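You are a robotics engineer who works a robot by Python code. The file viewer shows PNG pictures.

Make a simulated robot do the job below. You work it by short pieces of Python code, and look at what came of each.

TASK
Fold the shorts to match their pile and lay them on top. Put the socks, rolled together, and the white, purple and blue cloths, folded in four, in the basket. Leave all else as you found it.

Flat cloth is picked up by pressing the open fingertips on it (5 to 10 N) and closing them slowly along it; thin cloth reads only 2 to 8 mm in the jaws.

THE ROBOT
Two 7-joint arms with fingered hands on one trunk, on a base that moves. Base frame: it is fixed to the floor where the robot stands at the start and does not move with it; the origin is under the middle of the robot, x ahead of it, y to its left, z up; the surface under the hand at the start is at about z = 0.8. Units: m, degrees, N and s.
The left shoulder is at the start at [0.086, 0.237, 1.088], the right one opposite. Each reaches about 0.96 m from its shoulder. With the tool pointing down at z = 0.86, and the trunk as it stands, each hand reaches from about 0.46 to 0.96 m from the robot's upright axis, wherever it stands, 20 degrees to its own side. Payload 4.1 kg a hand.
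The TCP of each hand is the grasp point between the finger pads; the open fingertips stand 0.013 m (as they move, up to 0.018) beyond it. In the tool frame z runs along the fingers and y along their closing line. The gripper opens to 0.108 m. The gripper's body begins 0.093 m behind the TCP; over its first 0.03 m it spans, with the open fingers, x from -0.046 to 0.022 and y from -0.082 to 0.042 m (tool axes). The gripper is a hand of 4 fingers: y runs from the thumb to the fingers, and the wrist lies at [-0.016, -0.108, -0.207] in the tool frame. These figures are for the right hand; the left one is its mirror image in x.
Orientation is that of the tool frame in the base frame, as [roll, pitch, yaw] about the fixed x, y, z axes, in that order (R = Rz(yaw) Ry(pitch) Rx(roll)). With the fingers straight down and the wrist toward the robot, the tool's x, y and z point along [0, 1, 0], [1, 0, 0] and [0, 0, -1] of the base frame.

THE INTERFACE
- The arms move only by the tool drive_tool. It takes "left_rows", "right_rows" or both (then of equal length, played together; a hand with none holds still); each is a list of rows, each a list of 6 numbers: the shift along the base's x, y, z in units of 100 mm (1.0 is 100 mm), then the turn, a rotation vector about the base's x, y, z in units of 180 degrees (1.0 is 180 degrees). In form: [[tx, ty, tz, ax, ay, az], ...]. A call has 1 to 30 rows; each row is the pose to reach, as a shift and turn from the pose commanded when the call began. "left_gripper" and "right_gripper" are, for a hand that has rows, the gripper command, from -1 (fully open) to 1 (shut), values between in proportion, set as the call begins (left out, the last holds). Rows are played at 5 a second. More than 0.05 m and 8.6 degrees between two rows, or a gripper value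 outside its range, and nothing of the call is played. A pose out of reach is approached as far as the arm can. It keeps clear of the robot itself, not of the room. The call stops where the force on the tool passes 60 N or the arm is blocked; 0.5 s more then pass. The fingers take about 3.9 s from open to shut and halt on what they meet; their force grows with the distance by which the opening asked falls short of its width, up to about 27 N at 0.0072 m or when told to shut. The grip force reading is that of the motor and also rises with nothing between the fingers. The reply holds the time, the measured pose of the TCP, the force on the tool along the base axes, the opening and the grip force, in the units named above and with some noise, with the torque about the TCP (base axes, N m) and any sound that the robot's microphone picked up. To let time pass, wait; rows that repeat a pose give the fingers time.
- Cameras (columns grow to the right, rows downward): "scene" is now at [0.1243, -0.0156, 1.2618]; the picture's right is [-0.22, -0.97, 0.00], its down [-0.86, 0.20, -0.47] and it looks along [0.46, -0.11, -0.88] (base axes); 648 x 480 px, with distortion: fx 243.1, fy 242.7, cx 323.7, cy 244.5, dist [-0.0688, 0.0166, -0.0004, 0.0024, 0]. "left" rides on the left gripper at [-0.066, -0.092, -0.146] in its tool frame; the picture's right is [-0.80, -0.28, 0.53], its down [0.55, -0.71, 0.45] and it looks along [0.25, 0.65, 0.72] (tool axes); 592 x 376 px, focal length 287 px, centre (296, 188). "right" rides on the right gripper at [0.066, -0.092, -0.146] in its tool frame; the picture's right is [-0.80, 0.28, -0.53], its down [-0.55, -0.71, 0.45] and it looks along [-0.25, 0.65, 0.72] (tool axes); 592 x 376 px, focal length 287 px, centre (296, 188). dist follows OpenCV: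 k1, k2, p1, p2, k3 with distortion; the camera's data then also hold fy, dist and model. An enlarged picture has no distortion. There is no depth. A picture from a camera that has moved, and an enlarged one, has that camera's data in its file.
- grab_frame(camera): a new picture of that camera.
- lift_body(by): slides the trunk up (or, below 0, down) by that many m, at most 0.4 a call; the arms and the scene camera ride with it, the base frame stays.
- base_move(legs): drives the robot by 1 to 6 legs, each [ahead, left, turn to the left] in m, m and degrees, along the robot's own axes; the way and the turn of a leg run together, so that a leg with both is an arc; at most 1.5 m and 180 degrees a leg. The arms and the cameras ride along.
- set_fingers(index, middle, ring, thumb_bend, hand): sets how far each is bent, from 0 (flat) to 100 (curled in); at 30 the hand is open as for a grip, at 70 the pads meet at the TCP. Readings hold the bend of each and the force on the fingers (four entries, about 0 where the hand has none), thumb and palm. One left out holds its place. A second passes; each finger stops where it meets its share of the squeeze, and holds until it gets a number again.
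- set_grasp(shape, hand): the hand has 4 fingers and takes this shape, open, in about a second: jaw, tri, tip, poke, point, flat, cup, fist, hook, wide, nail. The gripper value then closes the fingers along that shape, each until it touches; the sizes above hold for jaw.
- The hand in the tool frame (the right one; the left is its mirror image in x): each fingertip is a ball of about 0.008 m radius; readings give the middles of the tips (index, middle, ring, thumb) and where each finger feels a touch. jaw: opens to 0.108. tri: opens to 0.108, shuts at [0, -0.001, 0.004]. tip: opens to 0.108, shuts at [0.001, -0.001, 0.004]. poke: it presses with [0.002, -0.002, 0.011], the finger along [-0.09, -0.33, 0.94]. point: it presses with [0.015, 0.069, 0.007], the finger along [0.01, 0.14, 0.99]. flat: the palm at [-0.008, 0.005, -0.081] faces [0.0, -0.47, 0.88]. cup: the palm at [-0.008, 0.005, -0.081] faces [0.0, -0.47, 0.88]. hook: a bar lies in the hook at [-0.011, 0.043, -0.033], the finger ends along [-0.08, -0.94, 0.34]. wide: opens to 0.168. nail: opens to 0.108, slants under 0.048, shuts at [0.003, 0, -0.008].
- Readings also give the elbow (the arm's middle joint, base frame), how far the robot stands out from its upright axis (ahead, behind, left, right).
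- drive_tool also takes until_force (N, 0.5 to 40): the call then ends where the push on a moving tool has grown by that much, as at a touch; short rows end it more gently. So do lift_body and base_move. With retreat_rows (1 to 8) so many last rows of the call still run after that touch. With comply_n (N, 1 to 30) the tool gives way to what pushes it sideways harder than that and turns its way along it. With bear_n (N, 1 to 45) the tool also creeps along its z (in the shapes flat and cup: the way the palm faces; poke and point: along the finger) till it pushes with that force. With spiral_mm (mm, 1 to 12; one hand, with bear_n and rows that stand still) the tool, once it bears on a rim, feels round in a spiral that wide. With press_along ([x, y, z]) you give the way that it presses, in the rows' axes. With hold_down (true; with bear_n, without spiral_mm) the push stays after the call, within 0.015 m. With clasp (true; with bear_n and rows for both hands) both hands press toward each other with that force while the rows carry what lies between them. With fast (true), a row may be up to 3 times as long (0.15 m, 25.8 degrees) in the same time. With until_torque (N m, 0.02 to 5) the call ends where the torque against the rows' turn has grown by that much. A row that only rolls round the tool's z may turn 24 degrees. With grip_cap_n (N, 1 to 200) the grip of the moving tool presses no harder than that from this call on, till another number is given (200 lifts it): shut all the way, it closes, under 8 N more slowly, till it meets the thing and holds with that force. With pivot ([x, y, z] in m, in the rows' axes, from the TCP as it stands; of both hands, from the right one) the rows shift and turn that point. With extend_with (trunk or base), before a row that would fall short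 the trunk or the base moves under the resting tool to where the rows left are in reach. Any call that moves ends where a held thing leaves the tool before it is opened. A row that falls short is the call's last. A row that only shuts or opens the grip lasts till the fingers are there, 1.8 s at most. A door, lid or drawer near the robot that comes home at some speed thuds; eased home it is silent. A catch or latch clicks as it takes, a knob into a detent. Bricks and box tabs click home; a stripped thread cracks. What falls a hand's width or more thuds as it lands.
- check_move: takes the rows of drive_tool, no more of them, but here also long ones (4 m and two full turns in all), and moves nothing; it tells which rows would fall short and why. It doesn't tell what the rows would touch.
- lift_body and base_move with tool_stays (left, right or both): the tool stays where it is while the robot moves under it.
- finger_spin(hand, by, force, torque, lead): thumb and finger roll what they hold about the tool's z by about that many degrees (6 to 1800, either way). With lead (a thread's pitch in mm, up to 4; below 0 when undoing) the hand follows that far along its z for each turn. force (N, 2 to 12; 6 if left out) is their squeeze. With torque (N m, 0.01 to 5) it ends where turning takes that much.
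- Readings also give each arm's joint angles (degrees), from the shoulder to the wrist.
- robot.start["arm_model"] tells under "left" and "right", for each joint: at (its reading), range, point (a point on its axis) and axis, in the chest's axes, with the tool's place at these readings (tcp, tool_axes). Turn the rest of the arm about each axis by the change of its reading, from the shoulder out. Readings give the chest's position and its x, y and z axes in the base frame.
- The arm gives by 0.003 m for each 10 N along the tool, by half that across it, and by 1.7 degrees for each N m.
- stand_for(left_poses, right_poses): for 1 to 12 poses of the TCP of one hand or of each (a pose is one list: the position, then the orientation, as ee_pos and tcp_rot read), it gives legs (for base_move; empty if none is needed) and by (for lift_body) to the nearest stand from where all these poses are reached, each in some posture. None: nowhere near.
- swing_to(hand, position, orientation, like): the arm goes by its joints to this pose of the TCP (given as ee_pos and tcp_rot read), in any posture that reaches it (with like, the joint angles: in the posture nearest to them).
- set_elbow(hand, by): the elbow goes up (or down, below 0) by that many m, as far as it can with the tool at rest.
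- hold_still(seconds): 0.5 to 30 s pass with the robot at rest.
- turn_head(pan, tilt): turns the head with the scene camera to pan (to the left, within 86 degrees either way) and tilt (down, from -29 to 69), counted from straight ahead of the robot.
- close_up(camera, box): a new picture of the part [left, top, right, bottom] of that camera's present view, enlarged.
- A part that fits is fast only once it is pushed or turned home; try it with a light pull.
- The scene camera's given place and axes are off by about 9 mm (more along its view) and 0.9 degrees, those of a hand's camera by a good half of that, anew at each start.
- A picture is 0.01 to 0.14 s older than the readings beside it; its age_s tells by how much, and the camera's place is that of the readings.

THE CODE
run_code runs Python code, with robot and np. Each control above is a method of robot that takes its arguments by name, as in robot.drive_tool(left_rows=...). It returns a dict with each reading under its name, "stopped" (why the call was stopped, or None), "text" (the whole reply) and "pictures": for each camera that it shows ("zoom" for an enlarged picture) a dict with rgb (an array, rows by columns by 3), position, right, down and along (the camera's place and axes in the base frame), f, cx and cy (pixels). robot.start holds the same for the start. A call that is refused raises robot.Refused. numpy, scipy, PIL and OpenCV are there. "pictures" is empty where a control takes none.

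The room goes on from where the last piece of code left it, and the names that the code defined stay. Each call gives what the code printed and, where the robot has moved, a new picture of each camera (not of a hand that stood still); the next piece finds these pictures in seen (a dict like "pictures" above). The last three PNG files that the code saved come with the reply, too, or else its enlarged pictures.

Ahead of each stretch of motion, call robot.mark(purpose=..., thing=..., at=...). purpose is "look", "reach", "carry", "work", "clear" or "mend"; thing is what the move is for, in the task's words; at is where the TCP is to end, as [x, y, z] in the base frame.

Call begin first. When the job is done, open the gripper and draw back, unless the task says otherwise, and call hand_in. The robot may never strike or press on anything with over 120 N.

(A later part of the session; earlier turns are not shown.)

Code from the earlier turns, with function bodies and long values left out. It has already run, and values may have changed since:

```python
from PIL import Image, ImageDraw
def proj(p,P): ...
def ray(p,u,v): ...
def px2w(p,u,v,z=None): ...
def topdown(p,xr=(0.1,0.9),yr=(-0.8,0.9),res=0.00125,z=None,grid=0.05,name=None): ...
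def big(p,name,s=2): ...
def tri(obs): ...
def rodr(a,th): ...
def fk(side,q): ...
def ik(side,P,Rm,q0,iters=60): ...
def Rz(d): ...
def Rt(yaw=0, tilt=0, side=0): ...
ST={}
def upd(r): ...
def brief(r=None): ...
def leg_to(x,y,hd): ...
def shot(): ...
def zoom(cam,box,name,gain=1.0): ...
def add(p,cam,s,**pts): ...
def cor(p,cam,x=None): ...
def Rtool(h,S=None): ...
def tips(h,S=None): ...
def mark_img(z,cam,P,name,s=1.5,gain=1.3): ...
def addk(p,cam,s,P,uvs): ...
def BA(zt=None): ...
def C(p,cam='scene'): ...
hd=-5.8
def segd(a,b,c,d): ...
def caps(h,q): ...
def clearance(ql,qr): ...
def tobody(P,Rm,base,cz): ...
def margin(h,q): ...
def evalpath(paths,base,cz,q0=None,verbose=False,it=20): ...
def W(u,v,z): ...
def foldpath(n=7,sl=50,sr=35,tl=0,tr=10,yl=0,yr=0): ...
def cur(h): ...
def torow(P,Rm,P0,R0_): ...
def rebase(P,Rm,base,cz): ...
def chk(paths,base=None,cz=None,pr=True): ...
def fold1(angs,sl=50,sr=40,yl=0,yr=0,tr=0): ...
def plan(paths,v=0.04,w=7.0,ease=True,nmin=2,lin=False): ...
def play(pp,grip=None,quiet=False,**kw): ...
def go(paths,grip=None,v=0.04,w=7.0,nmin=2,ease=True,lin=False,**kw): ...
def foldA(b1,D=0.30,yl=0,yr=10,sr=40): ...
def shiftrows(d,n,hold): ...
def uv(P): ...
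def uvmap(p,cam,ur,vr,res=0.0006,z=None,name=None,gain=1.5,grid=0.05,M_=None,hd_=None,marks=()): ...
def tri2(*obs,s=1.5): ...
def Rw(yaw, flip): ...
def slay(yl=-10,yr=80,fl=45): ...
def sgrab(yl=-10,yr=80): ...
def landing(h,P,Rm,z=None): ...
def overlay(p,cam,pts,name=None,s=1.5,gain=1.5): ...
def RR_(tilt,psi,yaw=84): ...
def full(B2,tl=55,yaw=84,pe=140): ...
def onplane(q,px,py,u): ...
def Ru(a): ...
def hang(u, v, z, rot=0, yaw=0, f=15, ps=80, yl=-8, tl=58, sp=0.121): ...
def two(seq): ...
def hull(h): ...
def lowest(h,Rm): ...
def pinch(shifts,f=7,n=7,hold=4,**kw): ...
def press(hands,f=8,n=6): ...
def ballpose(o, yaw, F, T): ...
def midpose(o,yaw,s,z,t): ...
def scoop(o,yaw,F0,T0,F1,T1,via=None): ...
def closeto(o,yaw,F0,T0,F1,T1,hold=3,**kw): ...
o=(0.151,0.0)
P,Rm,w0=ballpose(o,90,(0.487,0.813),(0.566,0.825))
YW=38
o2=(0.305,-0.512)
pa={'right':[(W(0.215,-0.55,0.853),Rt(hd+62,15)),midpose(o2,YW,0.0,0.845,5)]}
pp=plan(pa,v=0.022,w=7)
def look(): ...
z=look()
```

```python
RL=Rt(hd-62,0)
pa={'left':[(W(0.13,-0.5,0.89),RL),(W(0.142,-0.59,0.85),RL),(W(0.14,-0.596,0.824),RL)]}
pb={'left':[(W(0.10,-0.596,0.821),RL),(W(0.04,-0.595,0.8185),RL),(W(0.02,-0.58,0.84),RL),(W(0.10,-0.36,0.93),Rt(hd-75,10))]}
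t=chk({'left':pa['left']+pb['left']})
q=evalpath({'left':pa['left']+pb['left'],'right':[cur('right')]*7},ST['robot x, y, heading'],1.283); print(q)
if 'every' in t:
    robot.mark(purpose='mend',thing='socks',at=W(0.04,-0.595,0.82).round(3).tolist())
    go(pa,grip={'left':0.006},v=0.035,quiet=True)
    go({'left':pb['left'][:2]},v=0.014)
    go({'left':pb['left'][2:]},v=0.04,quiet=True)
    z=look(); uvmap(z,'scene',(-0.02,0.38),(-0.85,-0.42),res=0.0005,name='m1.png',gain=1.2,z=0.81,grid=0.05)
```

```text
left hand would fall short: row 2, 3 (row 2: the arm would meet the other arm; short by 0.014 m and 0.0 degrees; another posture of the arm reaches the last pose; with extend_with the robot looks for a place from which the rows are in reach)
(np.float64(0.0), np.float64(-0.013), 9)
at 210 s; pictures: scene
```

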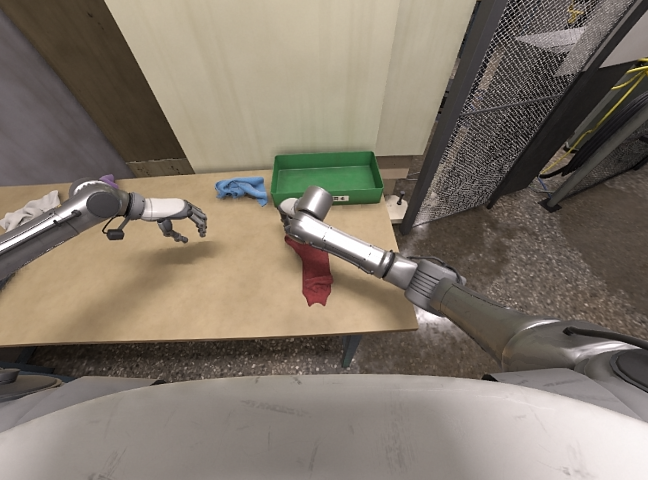

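```python
RL=Rt(hd-70,25)
pa={'left':[(W(0.13,-0.5,0.88),RL),(W(0.147,-0.595,0.852),RL),(W(0.147,-0.60,0.827),RL)]}
pb={'left':[(W(0.10,-0.60,0.8245),RL),(W(0.04,-0.599,0.822),RL),(W(0.025,-0.58,0.845),RL),(W(0.12,-0.34,0.93),Rt(hd-80,10))]}
t=chk({'left':pa['left']+pb['left']})
q=evalpath({'left':pa['left']+pb['left'],'right':[cur('right')]*7},ST['robot x, y, heading'],1.283); print(q)
if 'every' in t:
    robot.mark(purpose='mend',thing='socks',at=W(0.04,-0.595,0.82).round(3).tolist())
    go(pa,grip={'left':0.006},v=0.035,quiet=True)
    go({'left':pb['left'][:2]},v=0.014)
    go({'left':pb['left'][2:]},v=0.04,quiet=True)
    z=look(); uvmap(z,'scene',(-0.02,0.38),(-0.85,-0.42),res=0.0005,name='m1.png',gain=1.2,z=0.81,grid=0.05)
```

```text
every row is in reach
(np.float64(0.0), np.float64(0.007), 12)
t 215.2 stop=None base [-0.203, -0.359, -7.8] chest z 1.283
 left p[0.1821, -0.3939, 0.822] r[155.2, -0.1, 14.0] F[0.8, 0.8, -1.2] w0.0065 g0.0 ff[0.0, 0.0, 0.0, 0.1, 0.1, 0.0] q[-1, 34, -48, 128, 37, -40, -18]
 right p[0.4544, -0.3342, 0.8479] r[174.8, 0.1, 122.2] F[1.0, -0.1, 0.9] w0.0000 g26.5 ff[0.0, 0.1, 0.0, 0.0, 0.0, 0.0] q[40, 8, -53, 84, 19, -60, 27]
at 218 s; pictures: scene, left, z1.png, m1.png
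```

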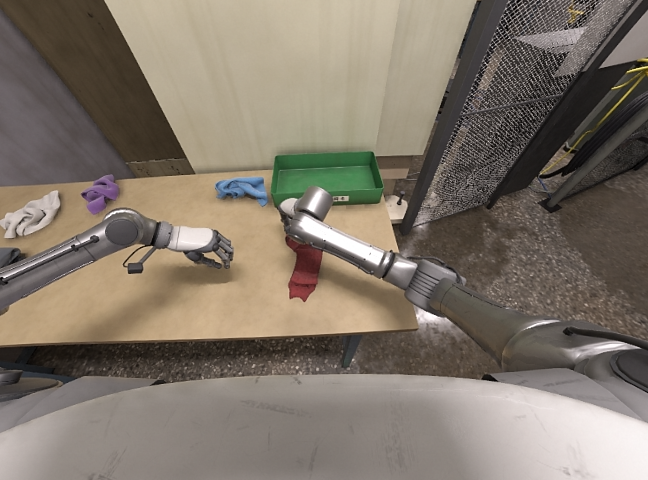

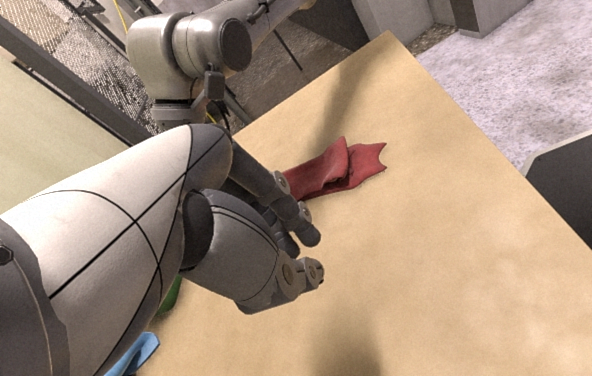

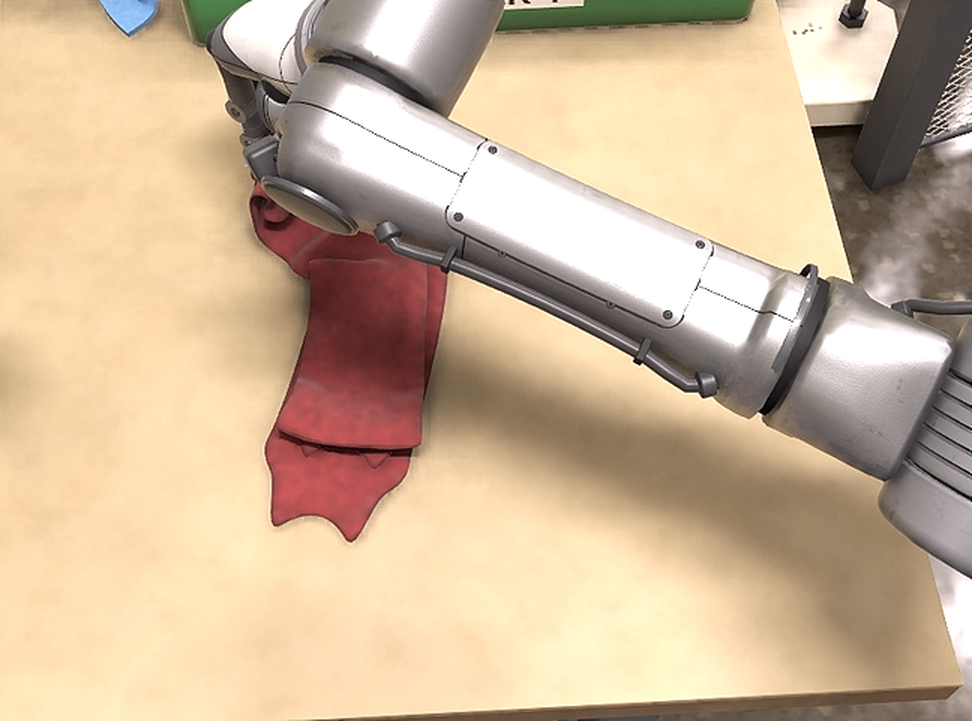

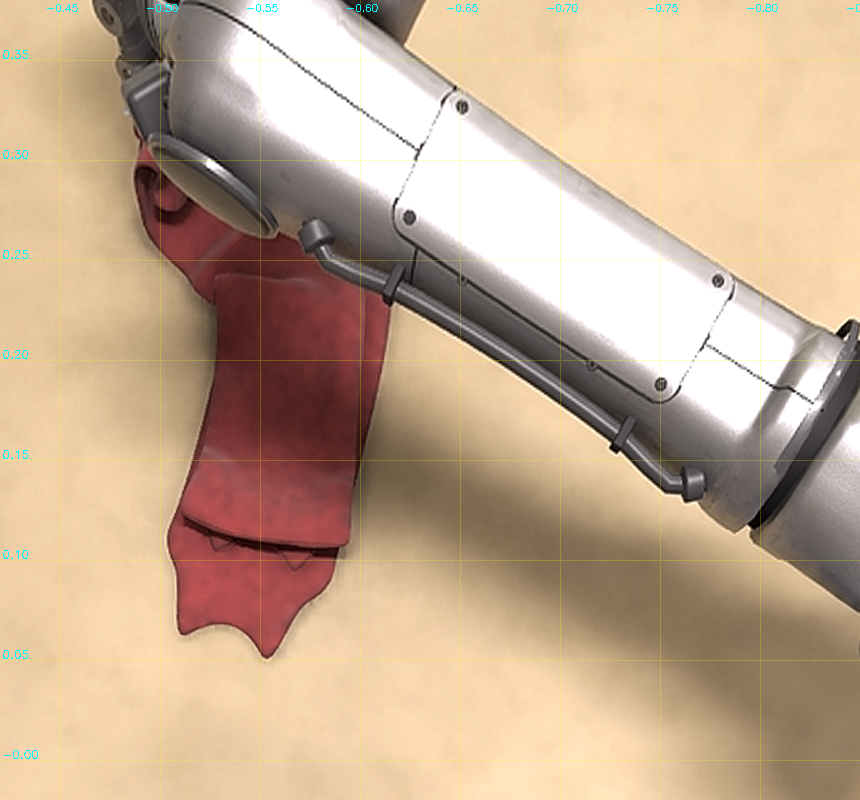

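```python
robot.mark(purpose='work',thing='socks',at=W(0.29,-0.55,0.835).round(3).tolist())
go({'right':[(W(0.345,-0.508,0.856),Rt(hd+30,25))]},v=0.015,w=6)
z=look(); uvmap(z,'scene',(-0.02,0.42),(-0.75,-0.38),res=0.0005,name='m1.png',gain=1.2,z=0.81,grid=0.05); zoom('right',[100,150,400,376],'z2.png',1.9);
```

```text
t 220.2 stop=None base [-0.203, -0.359, -7.8] chest z 1.284
 left p[0.2883, -0.1448, 0.9304] r[169.9, 0.2, 4.3] F[0.0, 0.3, -1.1] w0.0065 g0.1 ff[0.0, 0.0, 0.0, 0.0, 0.0, 0.1] q[15, 75, -31, 127, 100, -47, -44]
 right p[0.4956, -0.3348, 0.8564] r[155.3, -0.2, 114.4] F[-0.9, 0.8, 0.0] w0.0000 g27.2 ff[0.0, 0.1, 0.1, 0.0, 0.1, 0.0] q[31, 4, -48, 79, -6, -40, 37]
at 221 s; pictures: scene, right, z1.png, m1.png, z2.png
```

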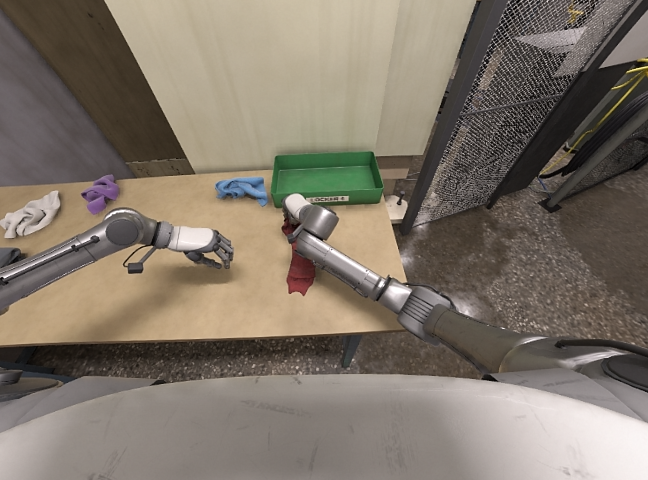

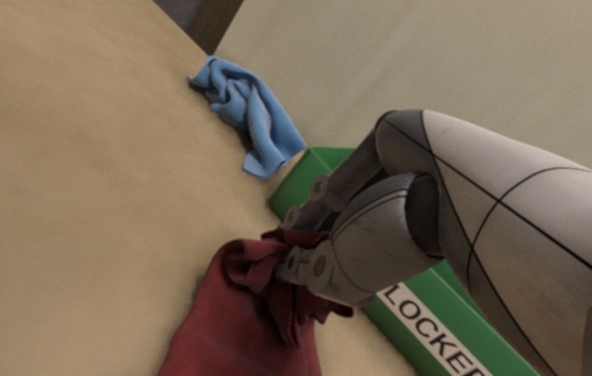

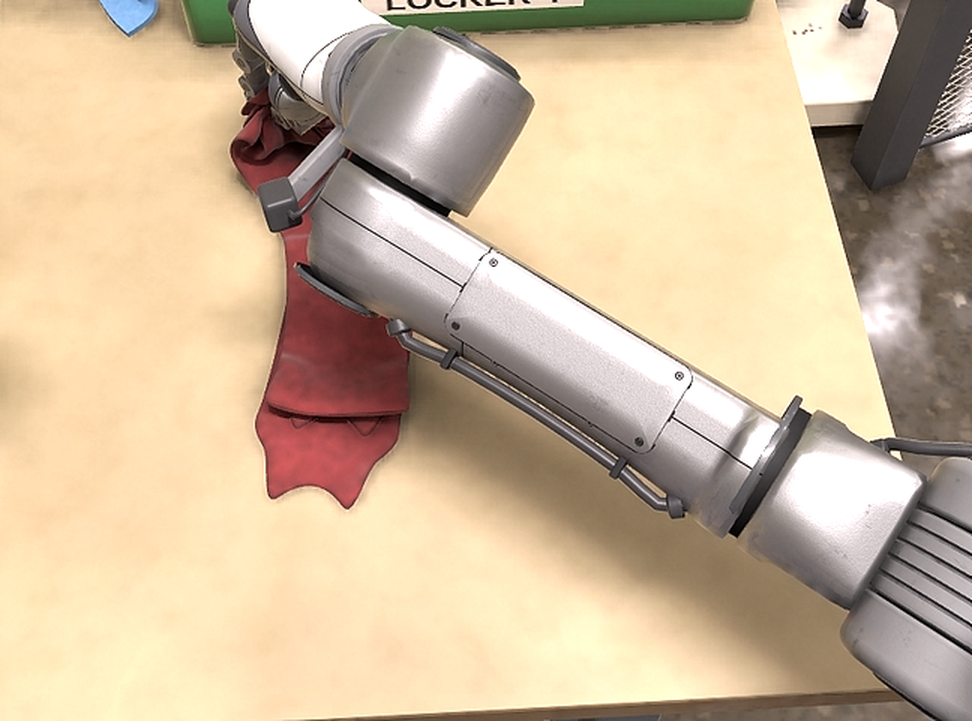

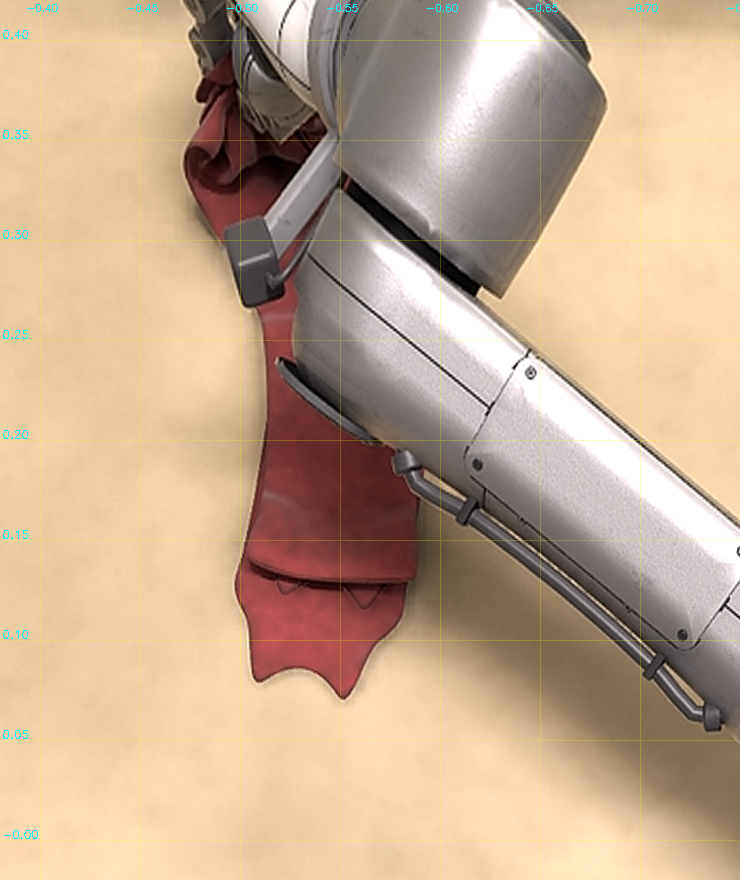

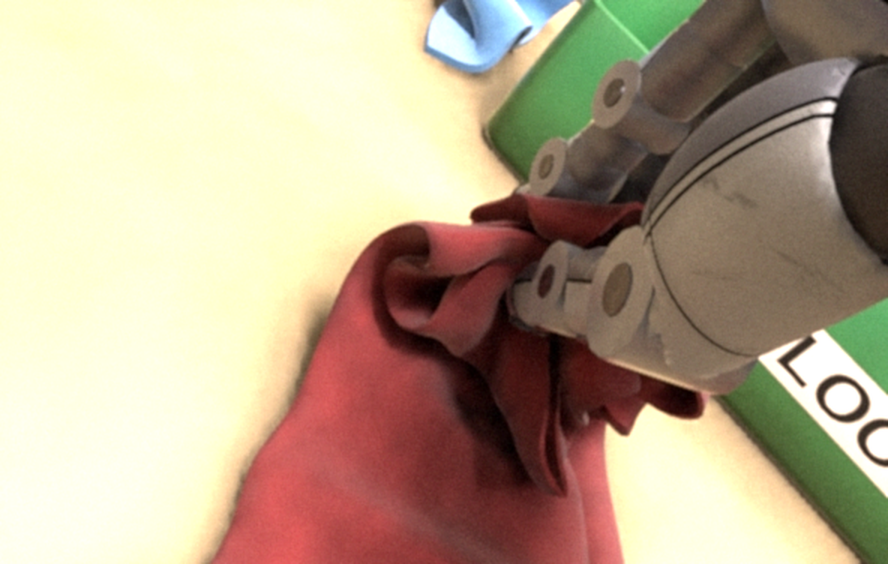

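```python
o3=(0.30,-0.533); YW=20
go({'right':[(W(0.322,-0.522,0.85),Rt(hd+25,38)),midpose(o3,YW,0.004,0.832,46)]},v=0.014,w=6,quiet=True)
zoom('right',[100,150,400,376],'z2.png',1.9);
go({'right':[midpose(o3,YW,0.006,0.836,45)]},grip={'right':0.02},nmin=4,ease=False,quiet=True)
go({'right':[midpose(o3,YW,0.035,0.846,38),midpose(o3,12,0.05,0.90,20)]},grip={'right':0.07},v=0.02,w=6,quiet=True)
r=robot.set_grasp(shape='flat',hand='right'); brief(r); print(ST['right_fingertips'],ST['right_bend'])
z=look(); zl=zoom('left',[150,20,450,260],'z3.png',1.3); 
```

```text
t 231.5 stop=None base [-0.203, -0.359, -7.8] chest z 1.283
 left p[0.2881, -0.1445, 0.9303] r[170.0, 0.2, 4.3] F[-0.3, -0.1, -1.9] w0.0065 g0.3 ff[0.0, 0.0, 0.1, 0.0, 0.1, 0.0] q[15, 75, -31, 127, 100, -47, -44]
 right p[0.3968, -0.3603, 0.9036] r[160.0, 0.0, 96.5] F[2.3, 0.8, 0.5] w0.1037 g0.1 ff[0.0, 0.1, 0.0, 0.0, 0.0, 0.0] q[31, 12, -62, 102, -16, -74, 63]
[[0.0122, 0.0991, -0.0213], [-0.0118, 0.1109, -0.0171], [-0.0346, 0.1026, -0.0238], [0.0131, 0.0502, -0.0267]] [4.0, 2.0, 2.0, 73.0]
at 232 s; pictures: scene, right, z2.png, z1.png, z3.png
```

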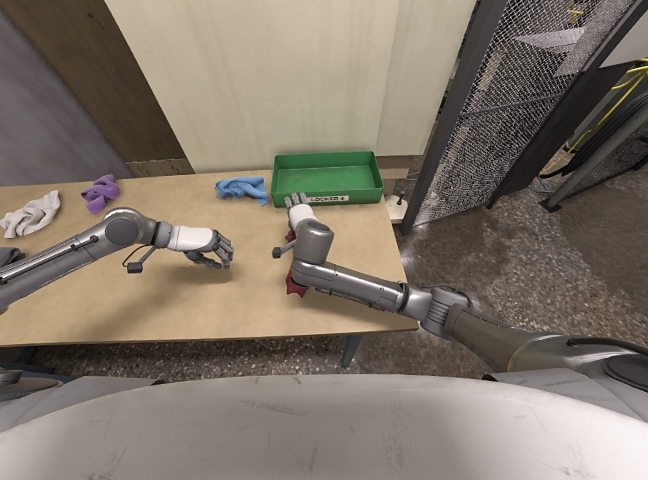

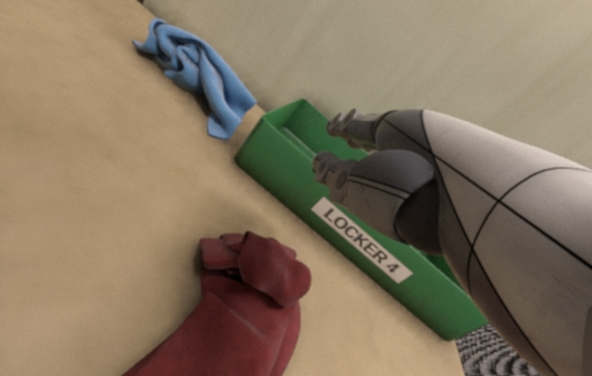

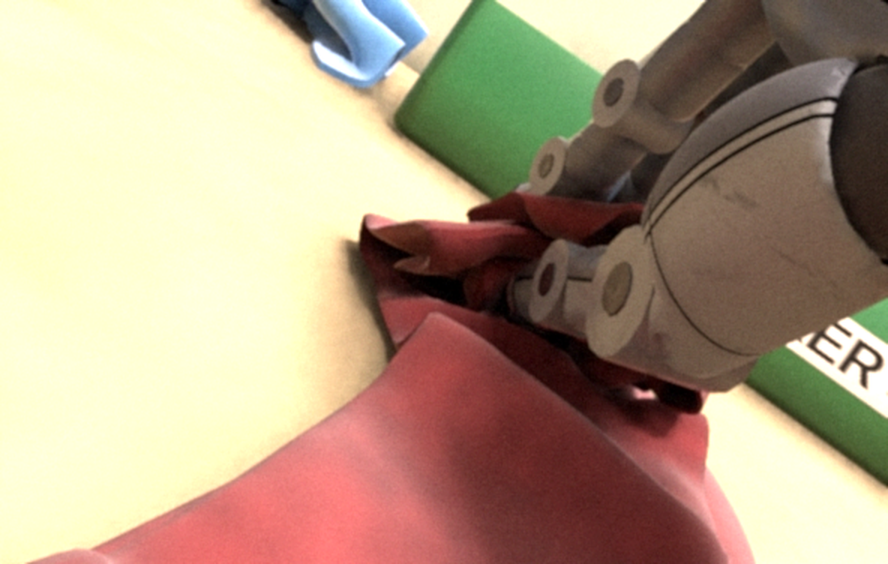

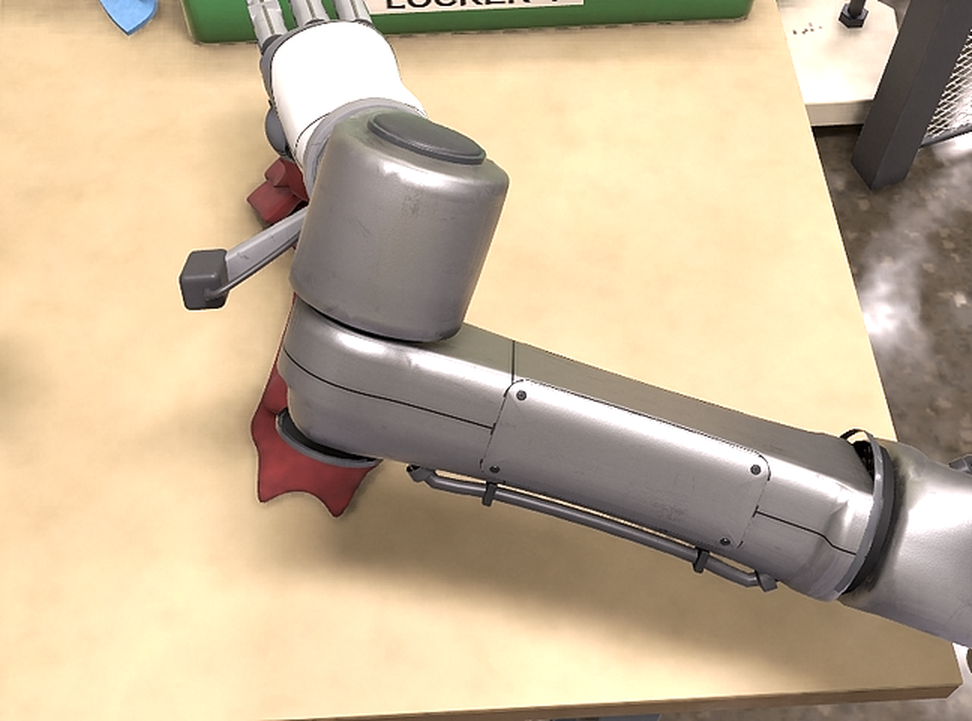

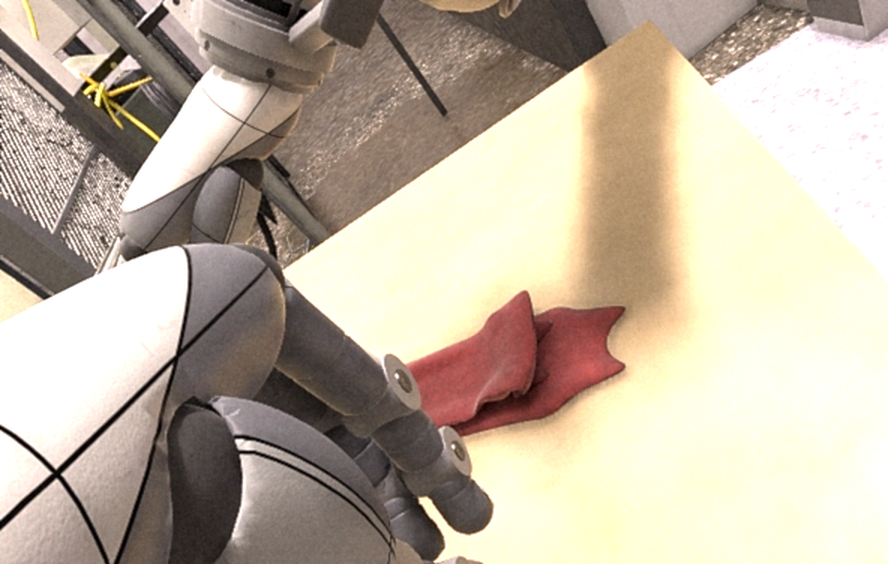

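```python
robot.mark(purpose='look',thing='socks',at=W(0.27,-0.3,0.93).round(3).tolist())
go({'left':[(W(0.27,-0.31,0.92),Rt(hd-60,15))]},v=0.04,quiet=True)
zl=zoom('left',[290,0,592,200],'z3.png',1.3); zr=zoom('right',[170,210,340,330],'z2.png',2.0)
```

```text
at 233 s; pictures: scene, left, z3.png, z2.png
```

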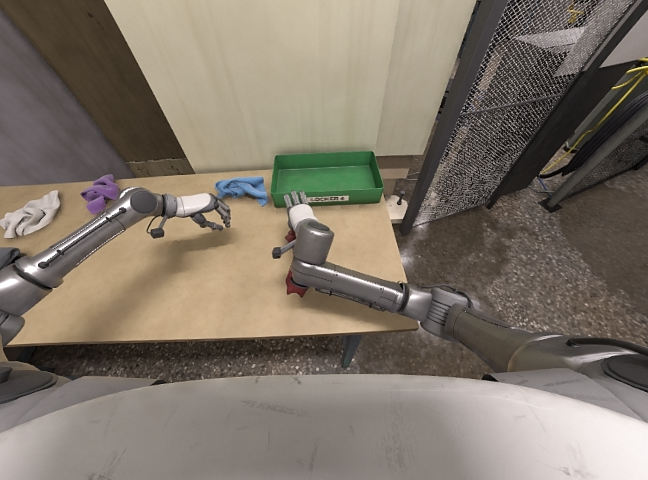

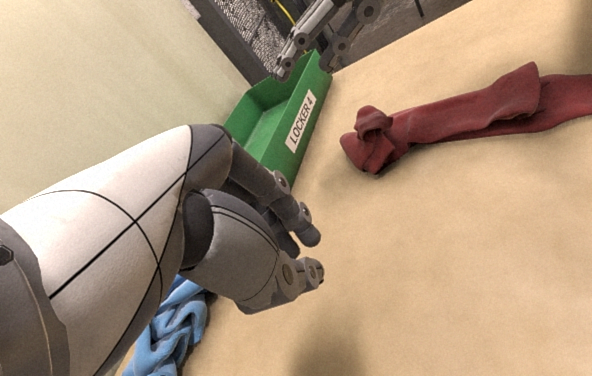

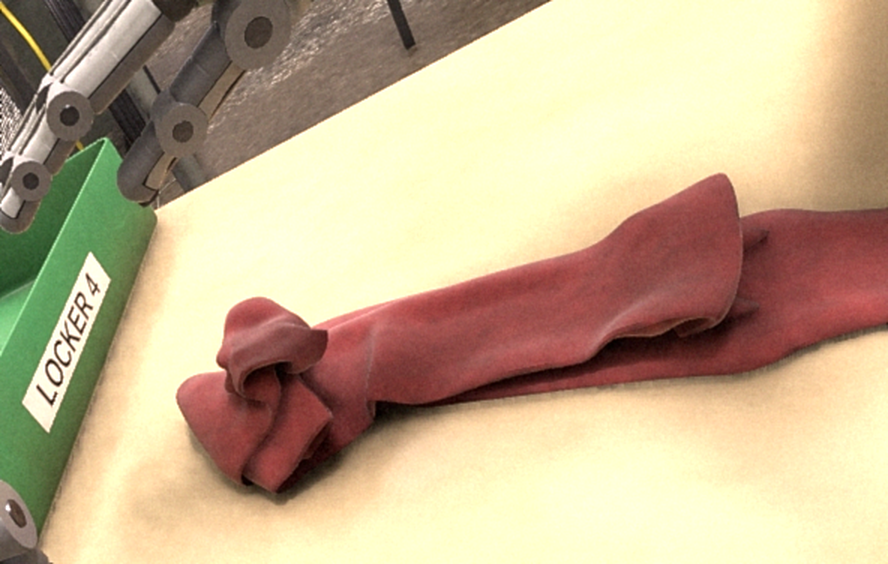

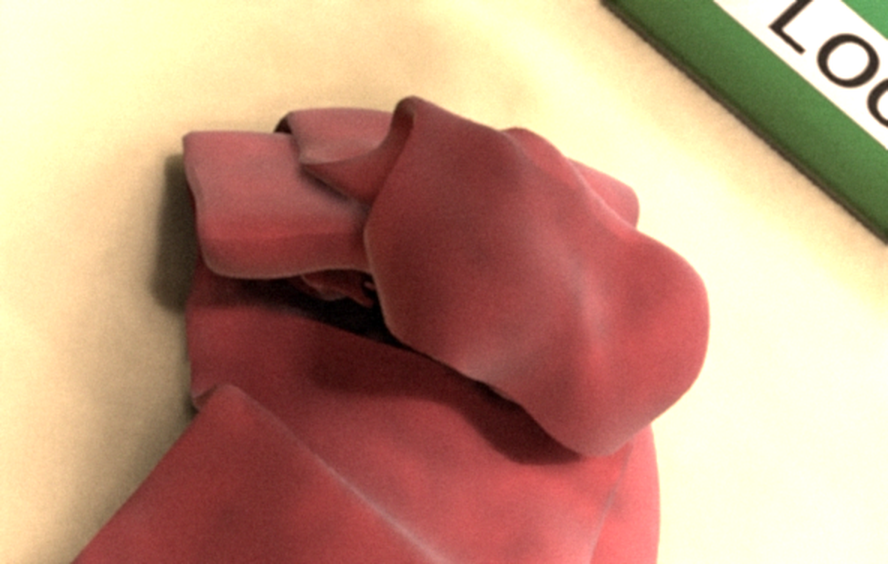

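```python
for n,a,b in(('near top',(275,490),(186,133)),('front near',(332,420),(205,265)),('curl',(240,397),(405,100)),('hump',(375,402),(232,386)),('rear',(178,392),(290,114))):
    X,e=tri2((zl,'left',*a),(zr,'right',*b)); print(n,uv(X),e)
uvmap(zr,'right',(0.2,0.38),(-0.62,-0.45),res=0.0003,name='m1.png',gain=2,z=0.828,grid=0.02)
uvmap(zl,'left',(0.05,0.38),(-0.62,-0.45),res=0.0004,name='m2.png',gain=1.3,z=0.815,grid=0.02);
```

```text
near top [ 0.2916 -0.486   0.8095] 1.8
front near [ 0.2607 -0.5054  0.8222] 1.4
curl [ 0.2959 -0.5135  0.845 ] 4.9
hump [ 0.2486 -0.5211  0.8144] 7.3
rear [ 0.2991 -0.5008  0.8504] 52.1
at 233 s; pictures: m1.png, m2.png
```

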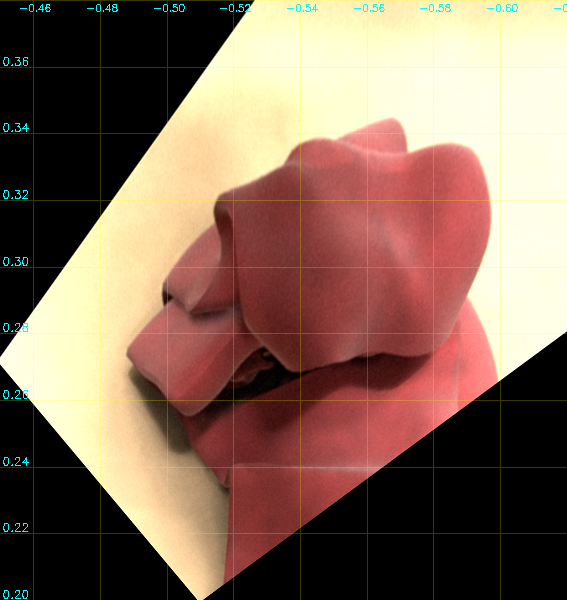

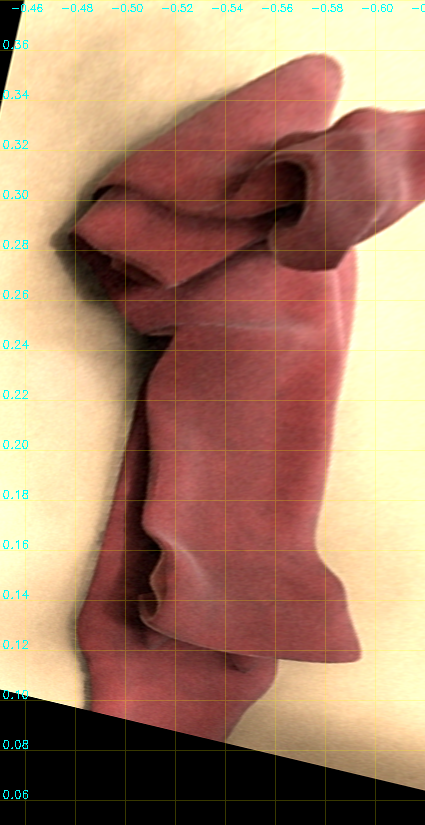

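```python
TIPF=np.array([-0.0115,0.111,-0.017])
def flatpose(u,v,z,yaw,t=12):
    Rm=Rt(hd+yaw,t); return W(u,v,z)-Rm@TIPF,Rm
print(lowest('right',Rt(0,12)),(Rt(0,12)@TIPF))
pa={'right':[flatpose(0.335,-0.519,0.87,20),flatpose(0.334,-0.52,0.826,20)]}
pb={'right':[flatpose(0.29,-0.533,0.83,13),flatpose(0.245,-0.54,0.835,4)]}
robot.mark(purpose='work',thing='socks',at=pb['right'][-1][0].round(3).tolist())
if 'every' in chk({'right':pa['right']+pb['right']}):
    go(pa,v=0.022); zoom('left',[290,0,592,200],'za.png',1.3)
    go(pb,v=0.012); zl=zoom('left',[290,0,592,200],'z3.png',1.3); zr=zoom('right',[170,60,420,260],'z2.png',2.0)
```

```text
(np.float64(-0.007), array([-0.046,  0.015,  0.01 ])) [ 0.10503988 -0.0115      0.03970671]
every row is in reach
t 235.1 stop=None base [-0.203, -0.359, -7.8] chest z 1.284
 left p[0.4401, -0.1297, 0.9191] r[165.0, 0.0, 24.1] F[0.7, -0.1, -0.9] w0.0065 g0.0 ff[0.0, 0.1, 0.1, 0.1, 0.1, 0.0] q[24, 65, -31, 106, 95, -44, -36]
 right p[0.3779, -0.3596, 0.7858] r[168.0, -0.1, 104.2] F[0.1, -0.1, 1.3] w0.1037 g0.1 ff[0.1, 0.1, 0.0, 0.1, 0.0, 0.1] q[28, 14, -66, 91, -11, -60, 61]
t 237.6 stop=None base [-0.203, -0.359, -7.8] chest z 1.284
 left p[0.4401, -0.1297, 0.9192] r[165.0, 0.0, 24.1] F[0.8, -0.4, -1.2] w0.0065 g0.1 ff[0.0, 0.1, 0.0, 0.0, 0.1, 0.1] q[24, 65, -31, 106, 95, -44, -36]
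 right p[0.2878, -0.3427, 0.7961] r[168.1, 0.3, 88.1] F[1.2, -1.1, 1.5] w0.1037 g0.1 ff[0.1, 0.1, 0.1, 0.0, 0.0, 0.0] q[17, 7, -68, 98, -28, -79, 70]
at 238 s; pictures: scene, right, za.png, z3.png, z2.png
```

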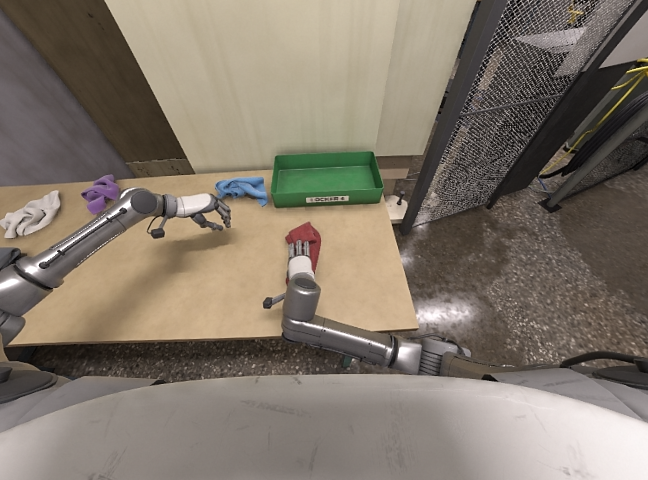

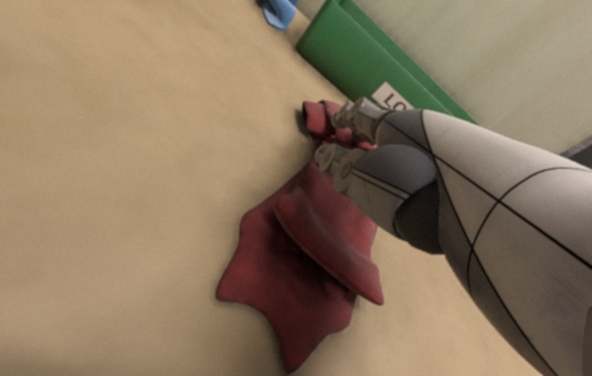

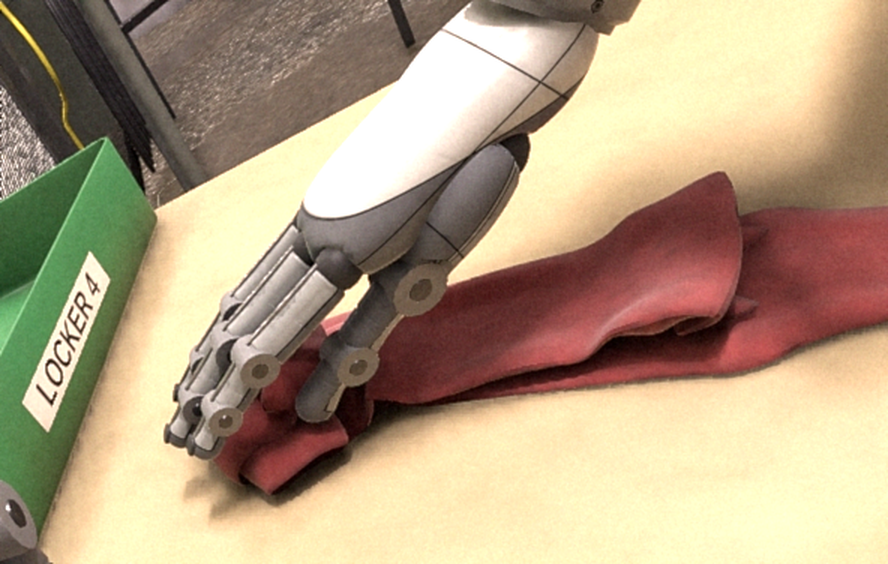

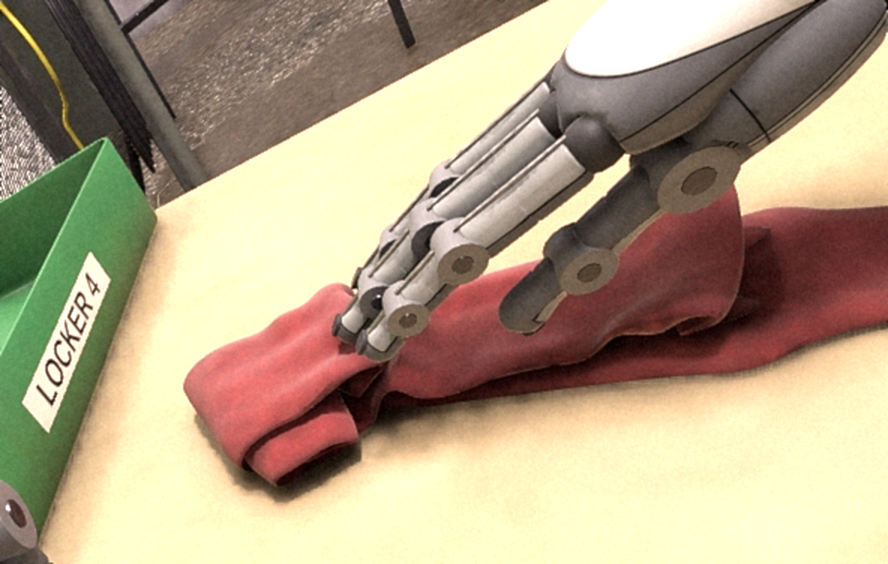

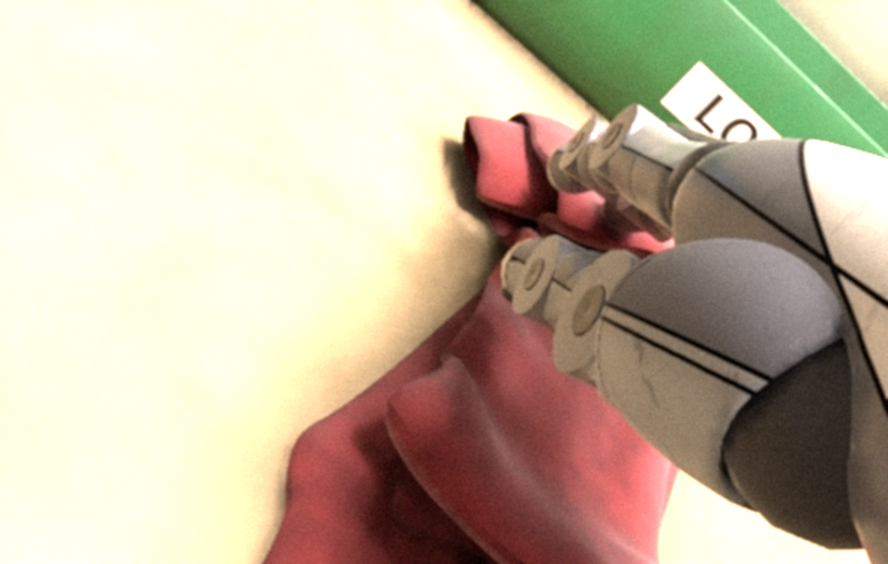

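```python
go({'right':[flatpose(0.28,-0.54,0.875,8,8),(W(0.30,-0.533,0.89),Rt(hd+22,-10))]},v=0.03,quiet=True)
r=upd(robot.set_grasp(shape='jaw',hand='right'))
zl=zoom('left',[300,30,480,200],'z3.png',1.3)
uvmap(zl,'left',(0.15,0.38),(-0.62,-0.45),res=0.0003,name='m2.png',gain=1.3,z=0.812,grid=0.02);
zr=robot.grab_frame(camera='right')['pictures']['right']
uvmap(zr,'right',(0.15,0.38),(-0.62,-0.45),res=0.0003,name='m1.png',gain=2,z=0.82,grid=0.02);
```

```text
at 241 s; pictures: scene, right, z3.png, m2.png, m1.png
```

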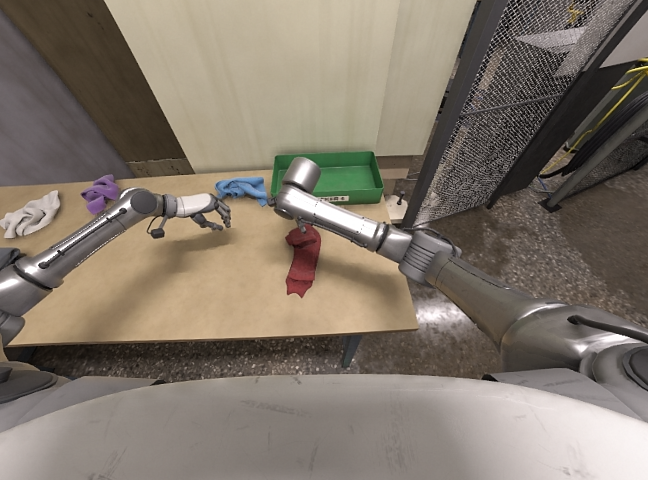

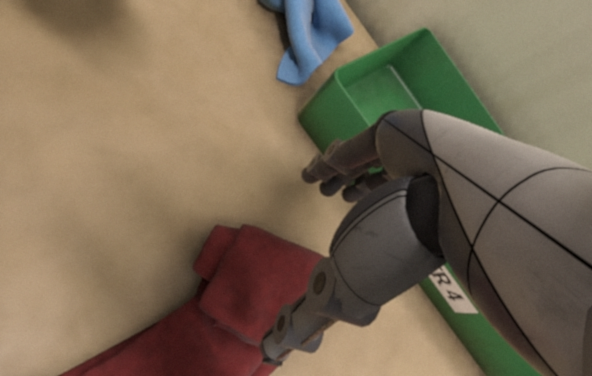

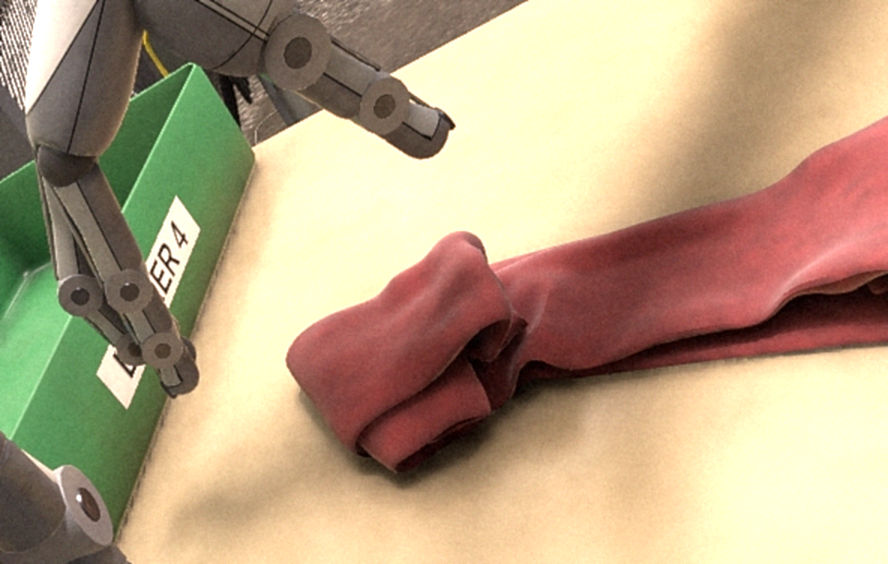

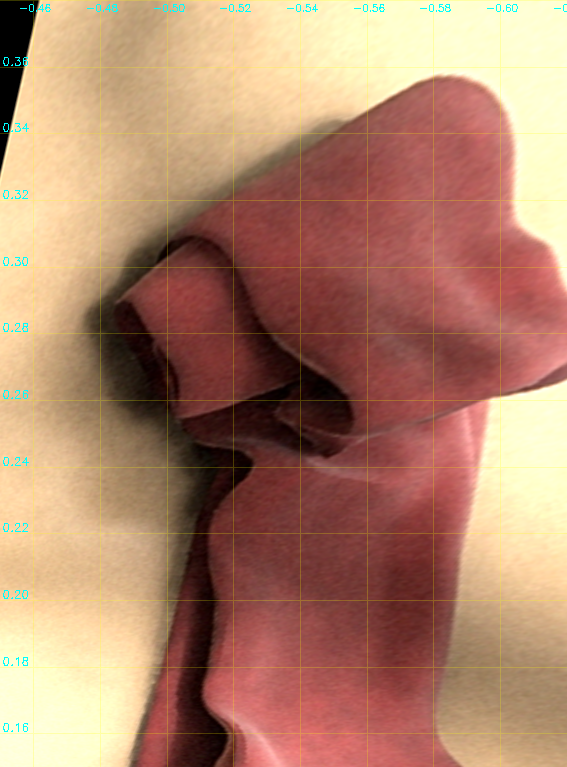

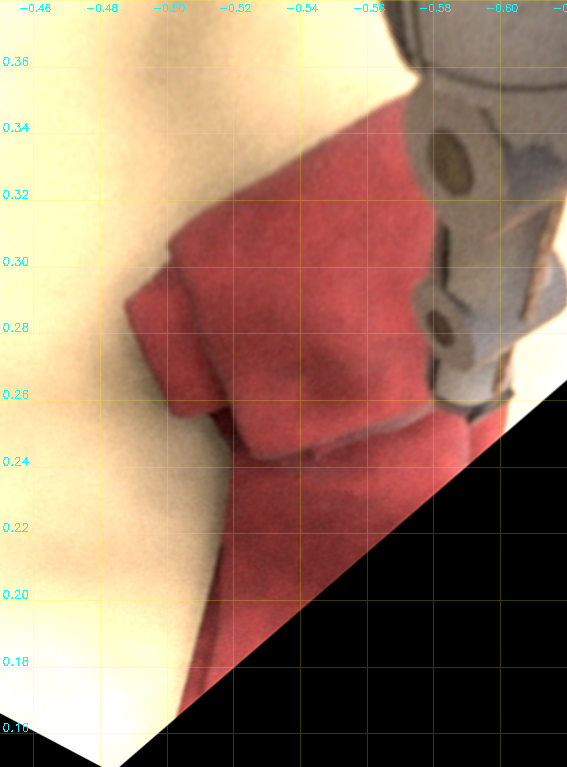

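```python
def flipgrab(o,yaw,sT=0.04,zT=0.825,sF=0.018,via=None):
    F0=(-0.014,0.8092);T0=(sT+0.002,zT+0.003)
    P,Rm,w0=ballpose(o,yaw,F0,T0)
    n=int(abs(w0-ST['right_gripper_width'])/0.0056)+1
    pp=plan({'right':(via or [])+[(P+[0,0,0.025],Rm),(P,Rm)]},v=0.02,w=7.5,nmin=n)
    t=chk(pp,pr=False)
    if 'every' not in t: print(t); return False
    play(pp,grip={'right':w0},quiet=True); print(' down',ST['right_contact_force'],np.round(tips('right')[:,2],4))
    closeto(o,yaw,F0,T0,(sF,0.8092),(sT-0.003,zT-0.003),hold=4); return True
def sidelook(name='z3.png'): return zoom('left',[320,10,560,190],name,1.3)
robot.mark(purpose='work',thing='socks',at=W(0.225,-0.54,0.84).round(3).tolist())
oA=(0.325,-0.531)
if flipgrab(oA,28):
    sidelook('za.png')
    go({'right':[midpose(oA,28,0.033,0.835,-15),(W(0.278,-0.549,0.858),Rt(hd+15,15))]},v=0.018,w=7)
    sidelook()
```

```text
down [1.7, 0.7, 3.4] [0.8085 0.8084 0.8121 0.829 ]
t 247.0 stop=None base [-0.203, -0.359, -7.8] chest z 1.284
 left p[0.4408, -0.1299, 0.9192] r[165.0, 0.0, 24.0] F[0.8, 0.8, -2.6] w0.0065 g0.0 ff[0.0, 0.1, 0.0, 0.2, 0.0, 0.0] q[24, 65, -31, 106, 95, -44, -36]
 right p[0.449, -0.3658, 0.8188] r[-145.9, 0.4, 112.2] F[1.3, 3.4, 2.3] w0.0000 g27.0 ff[0.0, 0.0, 0.0, 0.0, 0.0, 0.0] q[63, -2, -58, 46, 51, -81, 25]
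t 249.8 stop=None base [-0.203, -0.359, -7.8] chest z 1.284
 left p[0.441, -0.1299, 0.919] r[165.0, 0.0, 24.1] F[-0.1, 1.3, -1.5] w0.0065 g0.0 ff[0.0, 0.0, 0.1, 0.0, 0.0, 0.1] q[24, 65, -31, 106, 95, -44, -36]
 right p[0.4225, -0.3681, 0.8583] r[165.2, -0.2, 99.3] F[1.3, 0.4, 1.1] w0.0000 g26.7 ff[0.0, 0.0, 0.0, 0.0, 0.1, 0.1] q[34, 14, -62, 95, -8, -67, 63]
at 250 s; pictures: scene, right, za.png, z3.png
```

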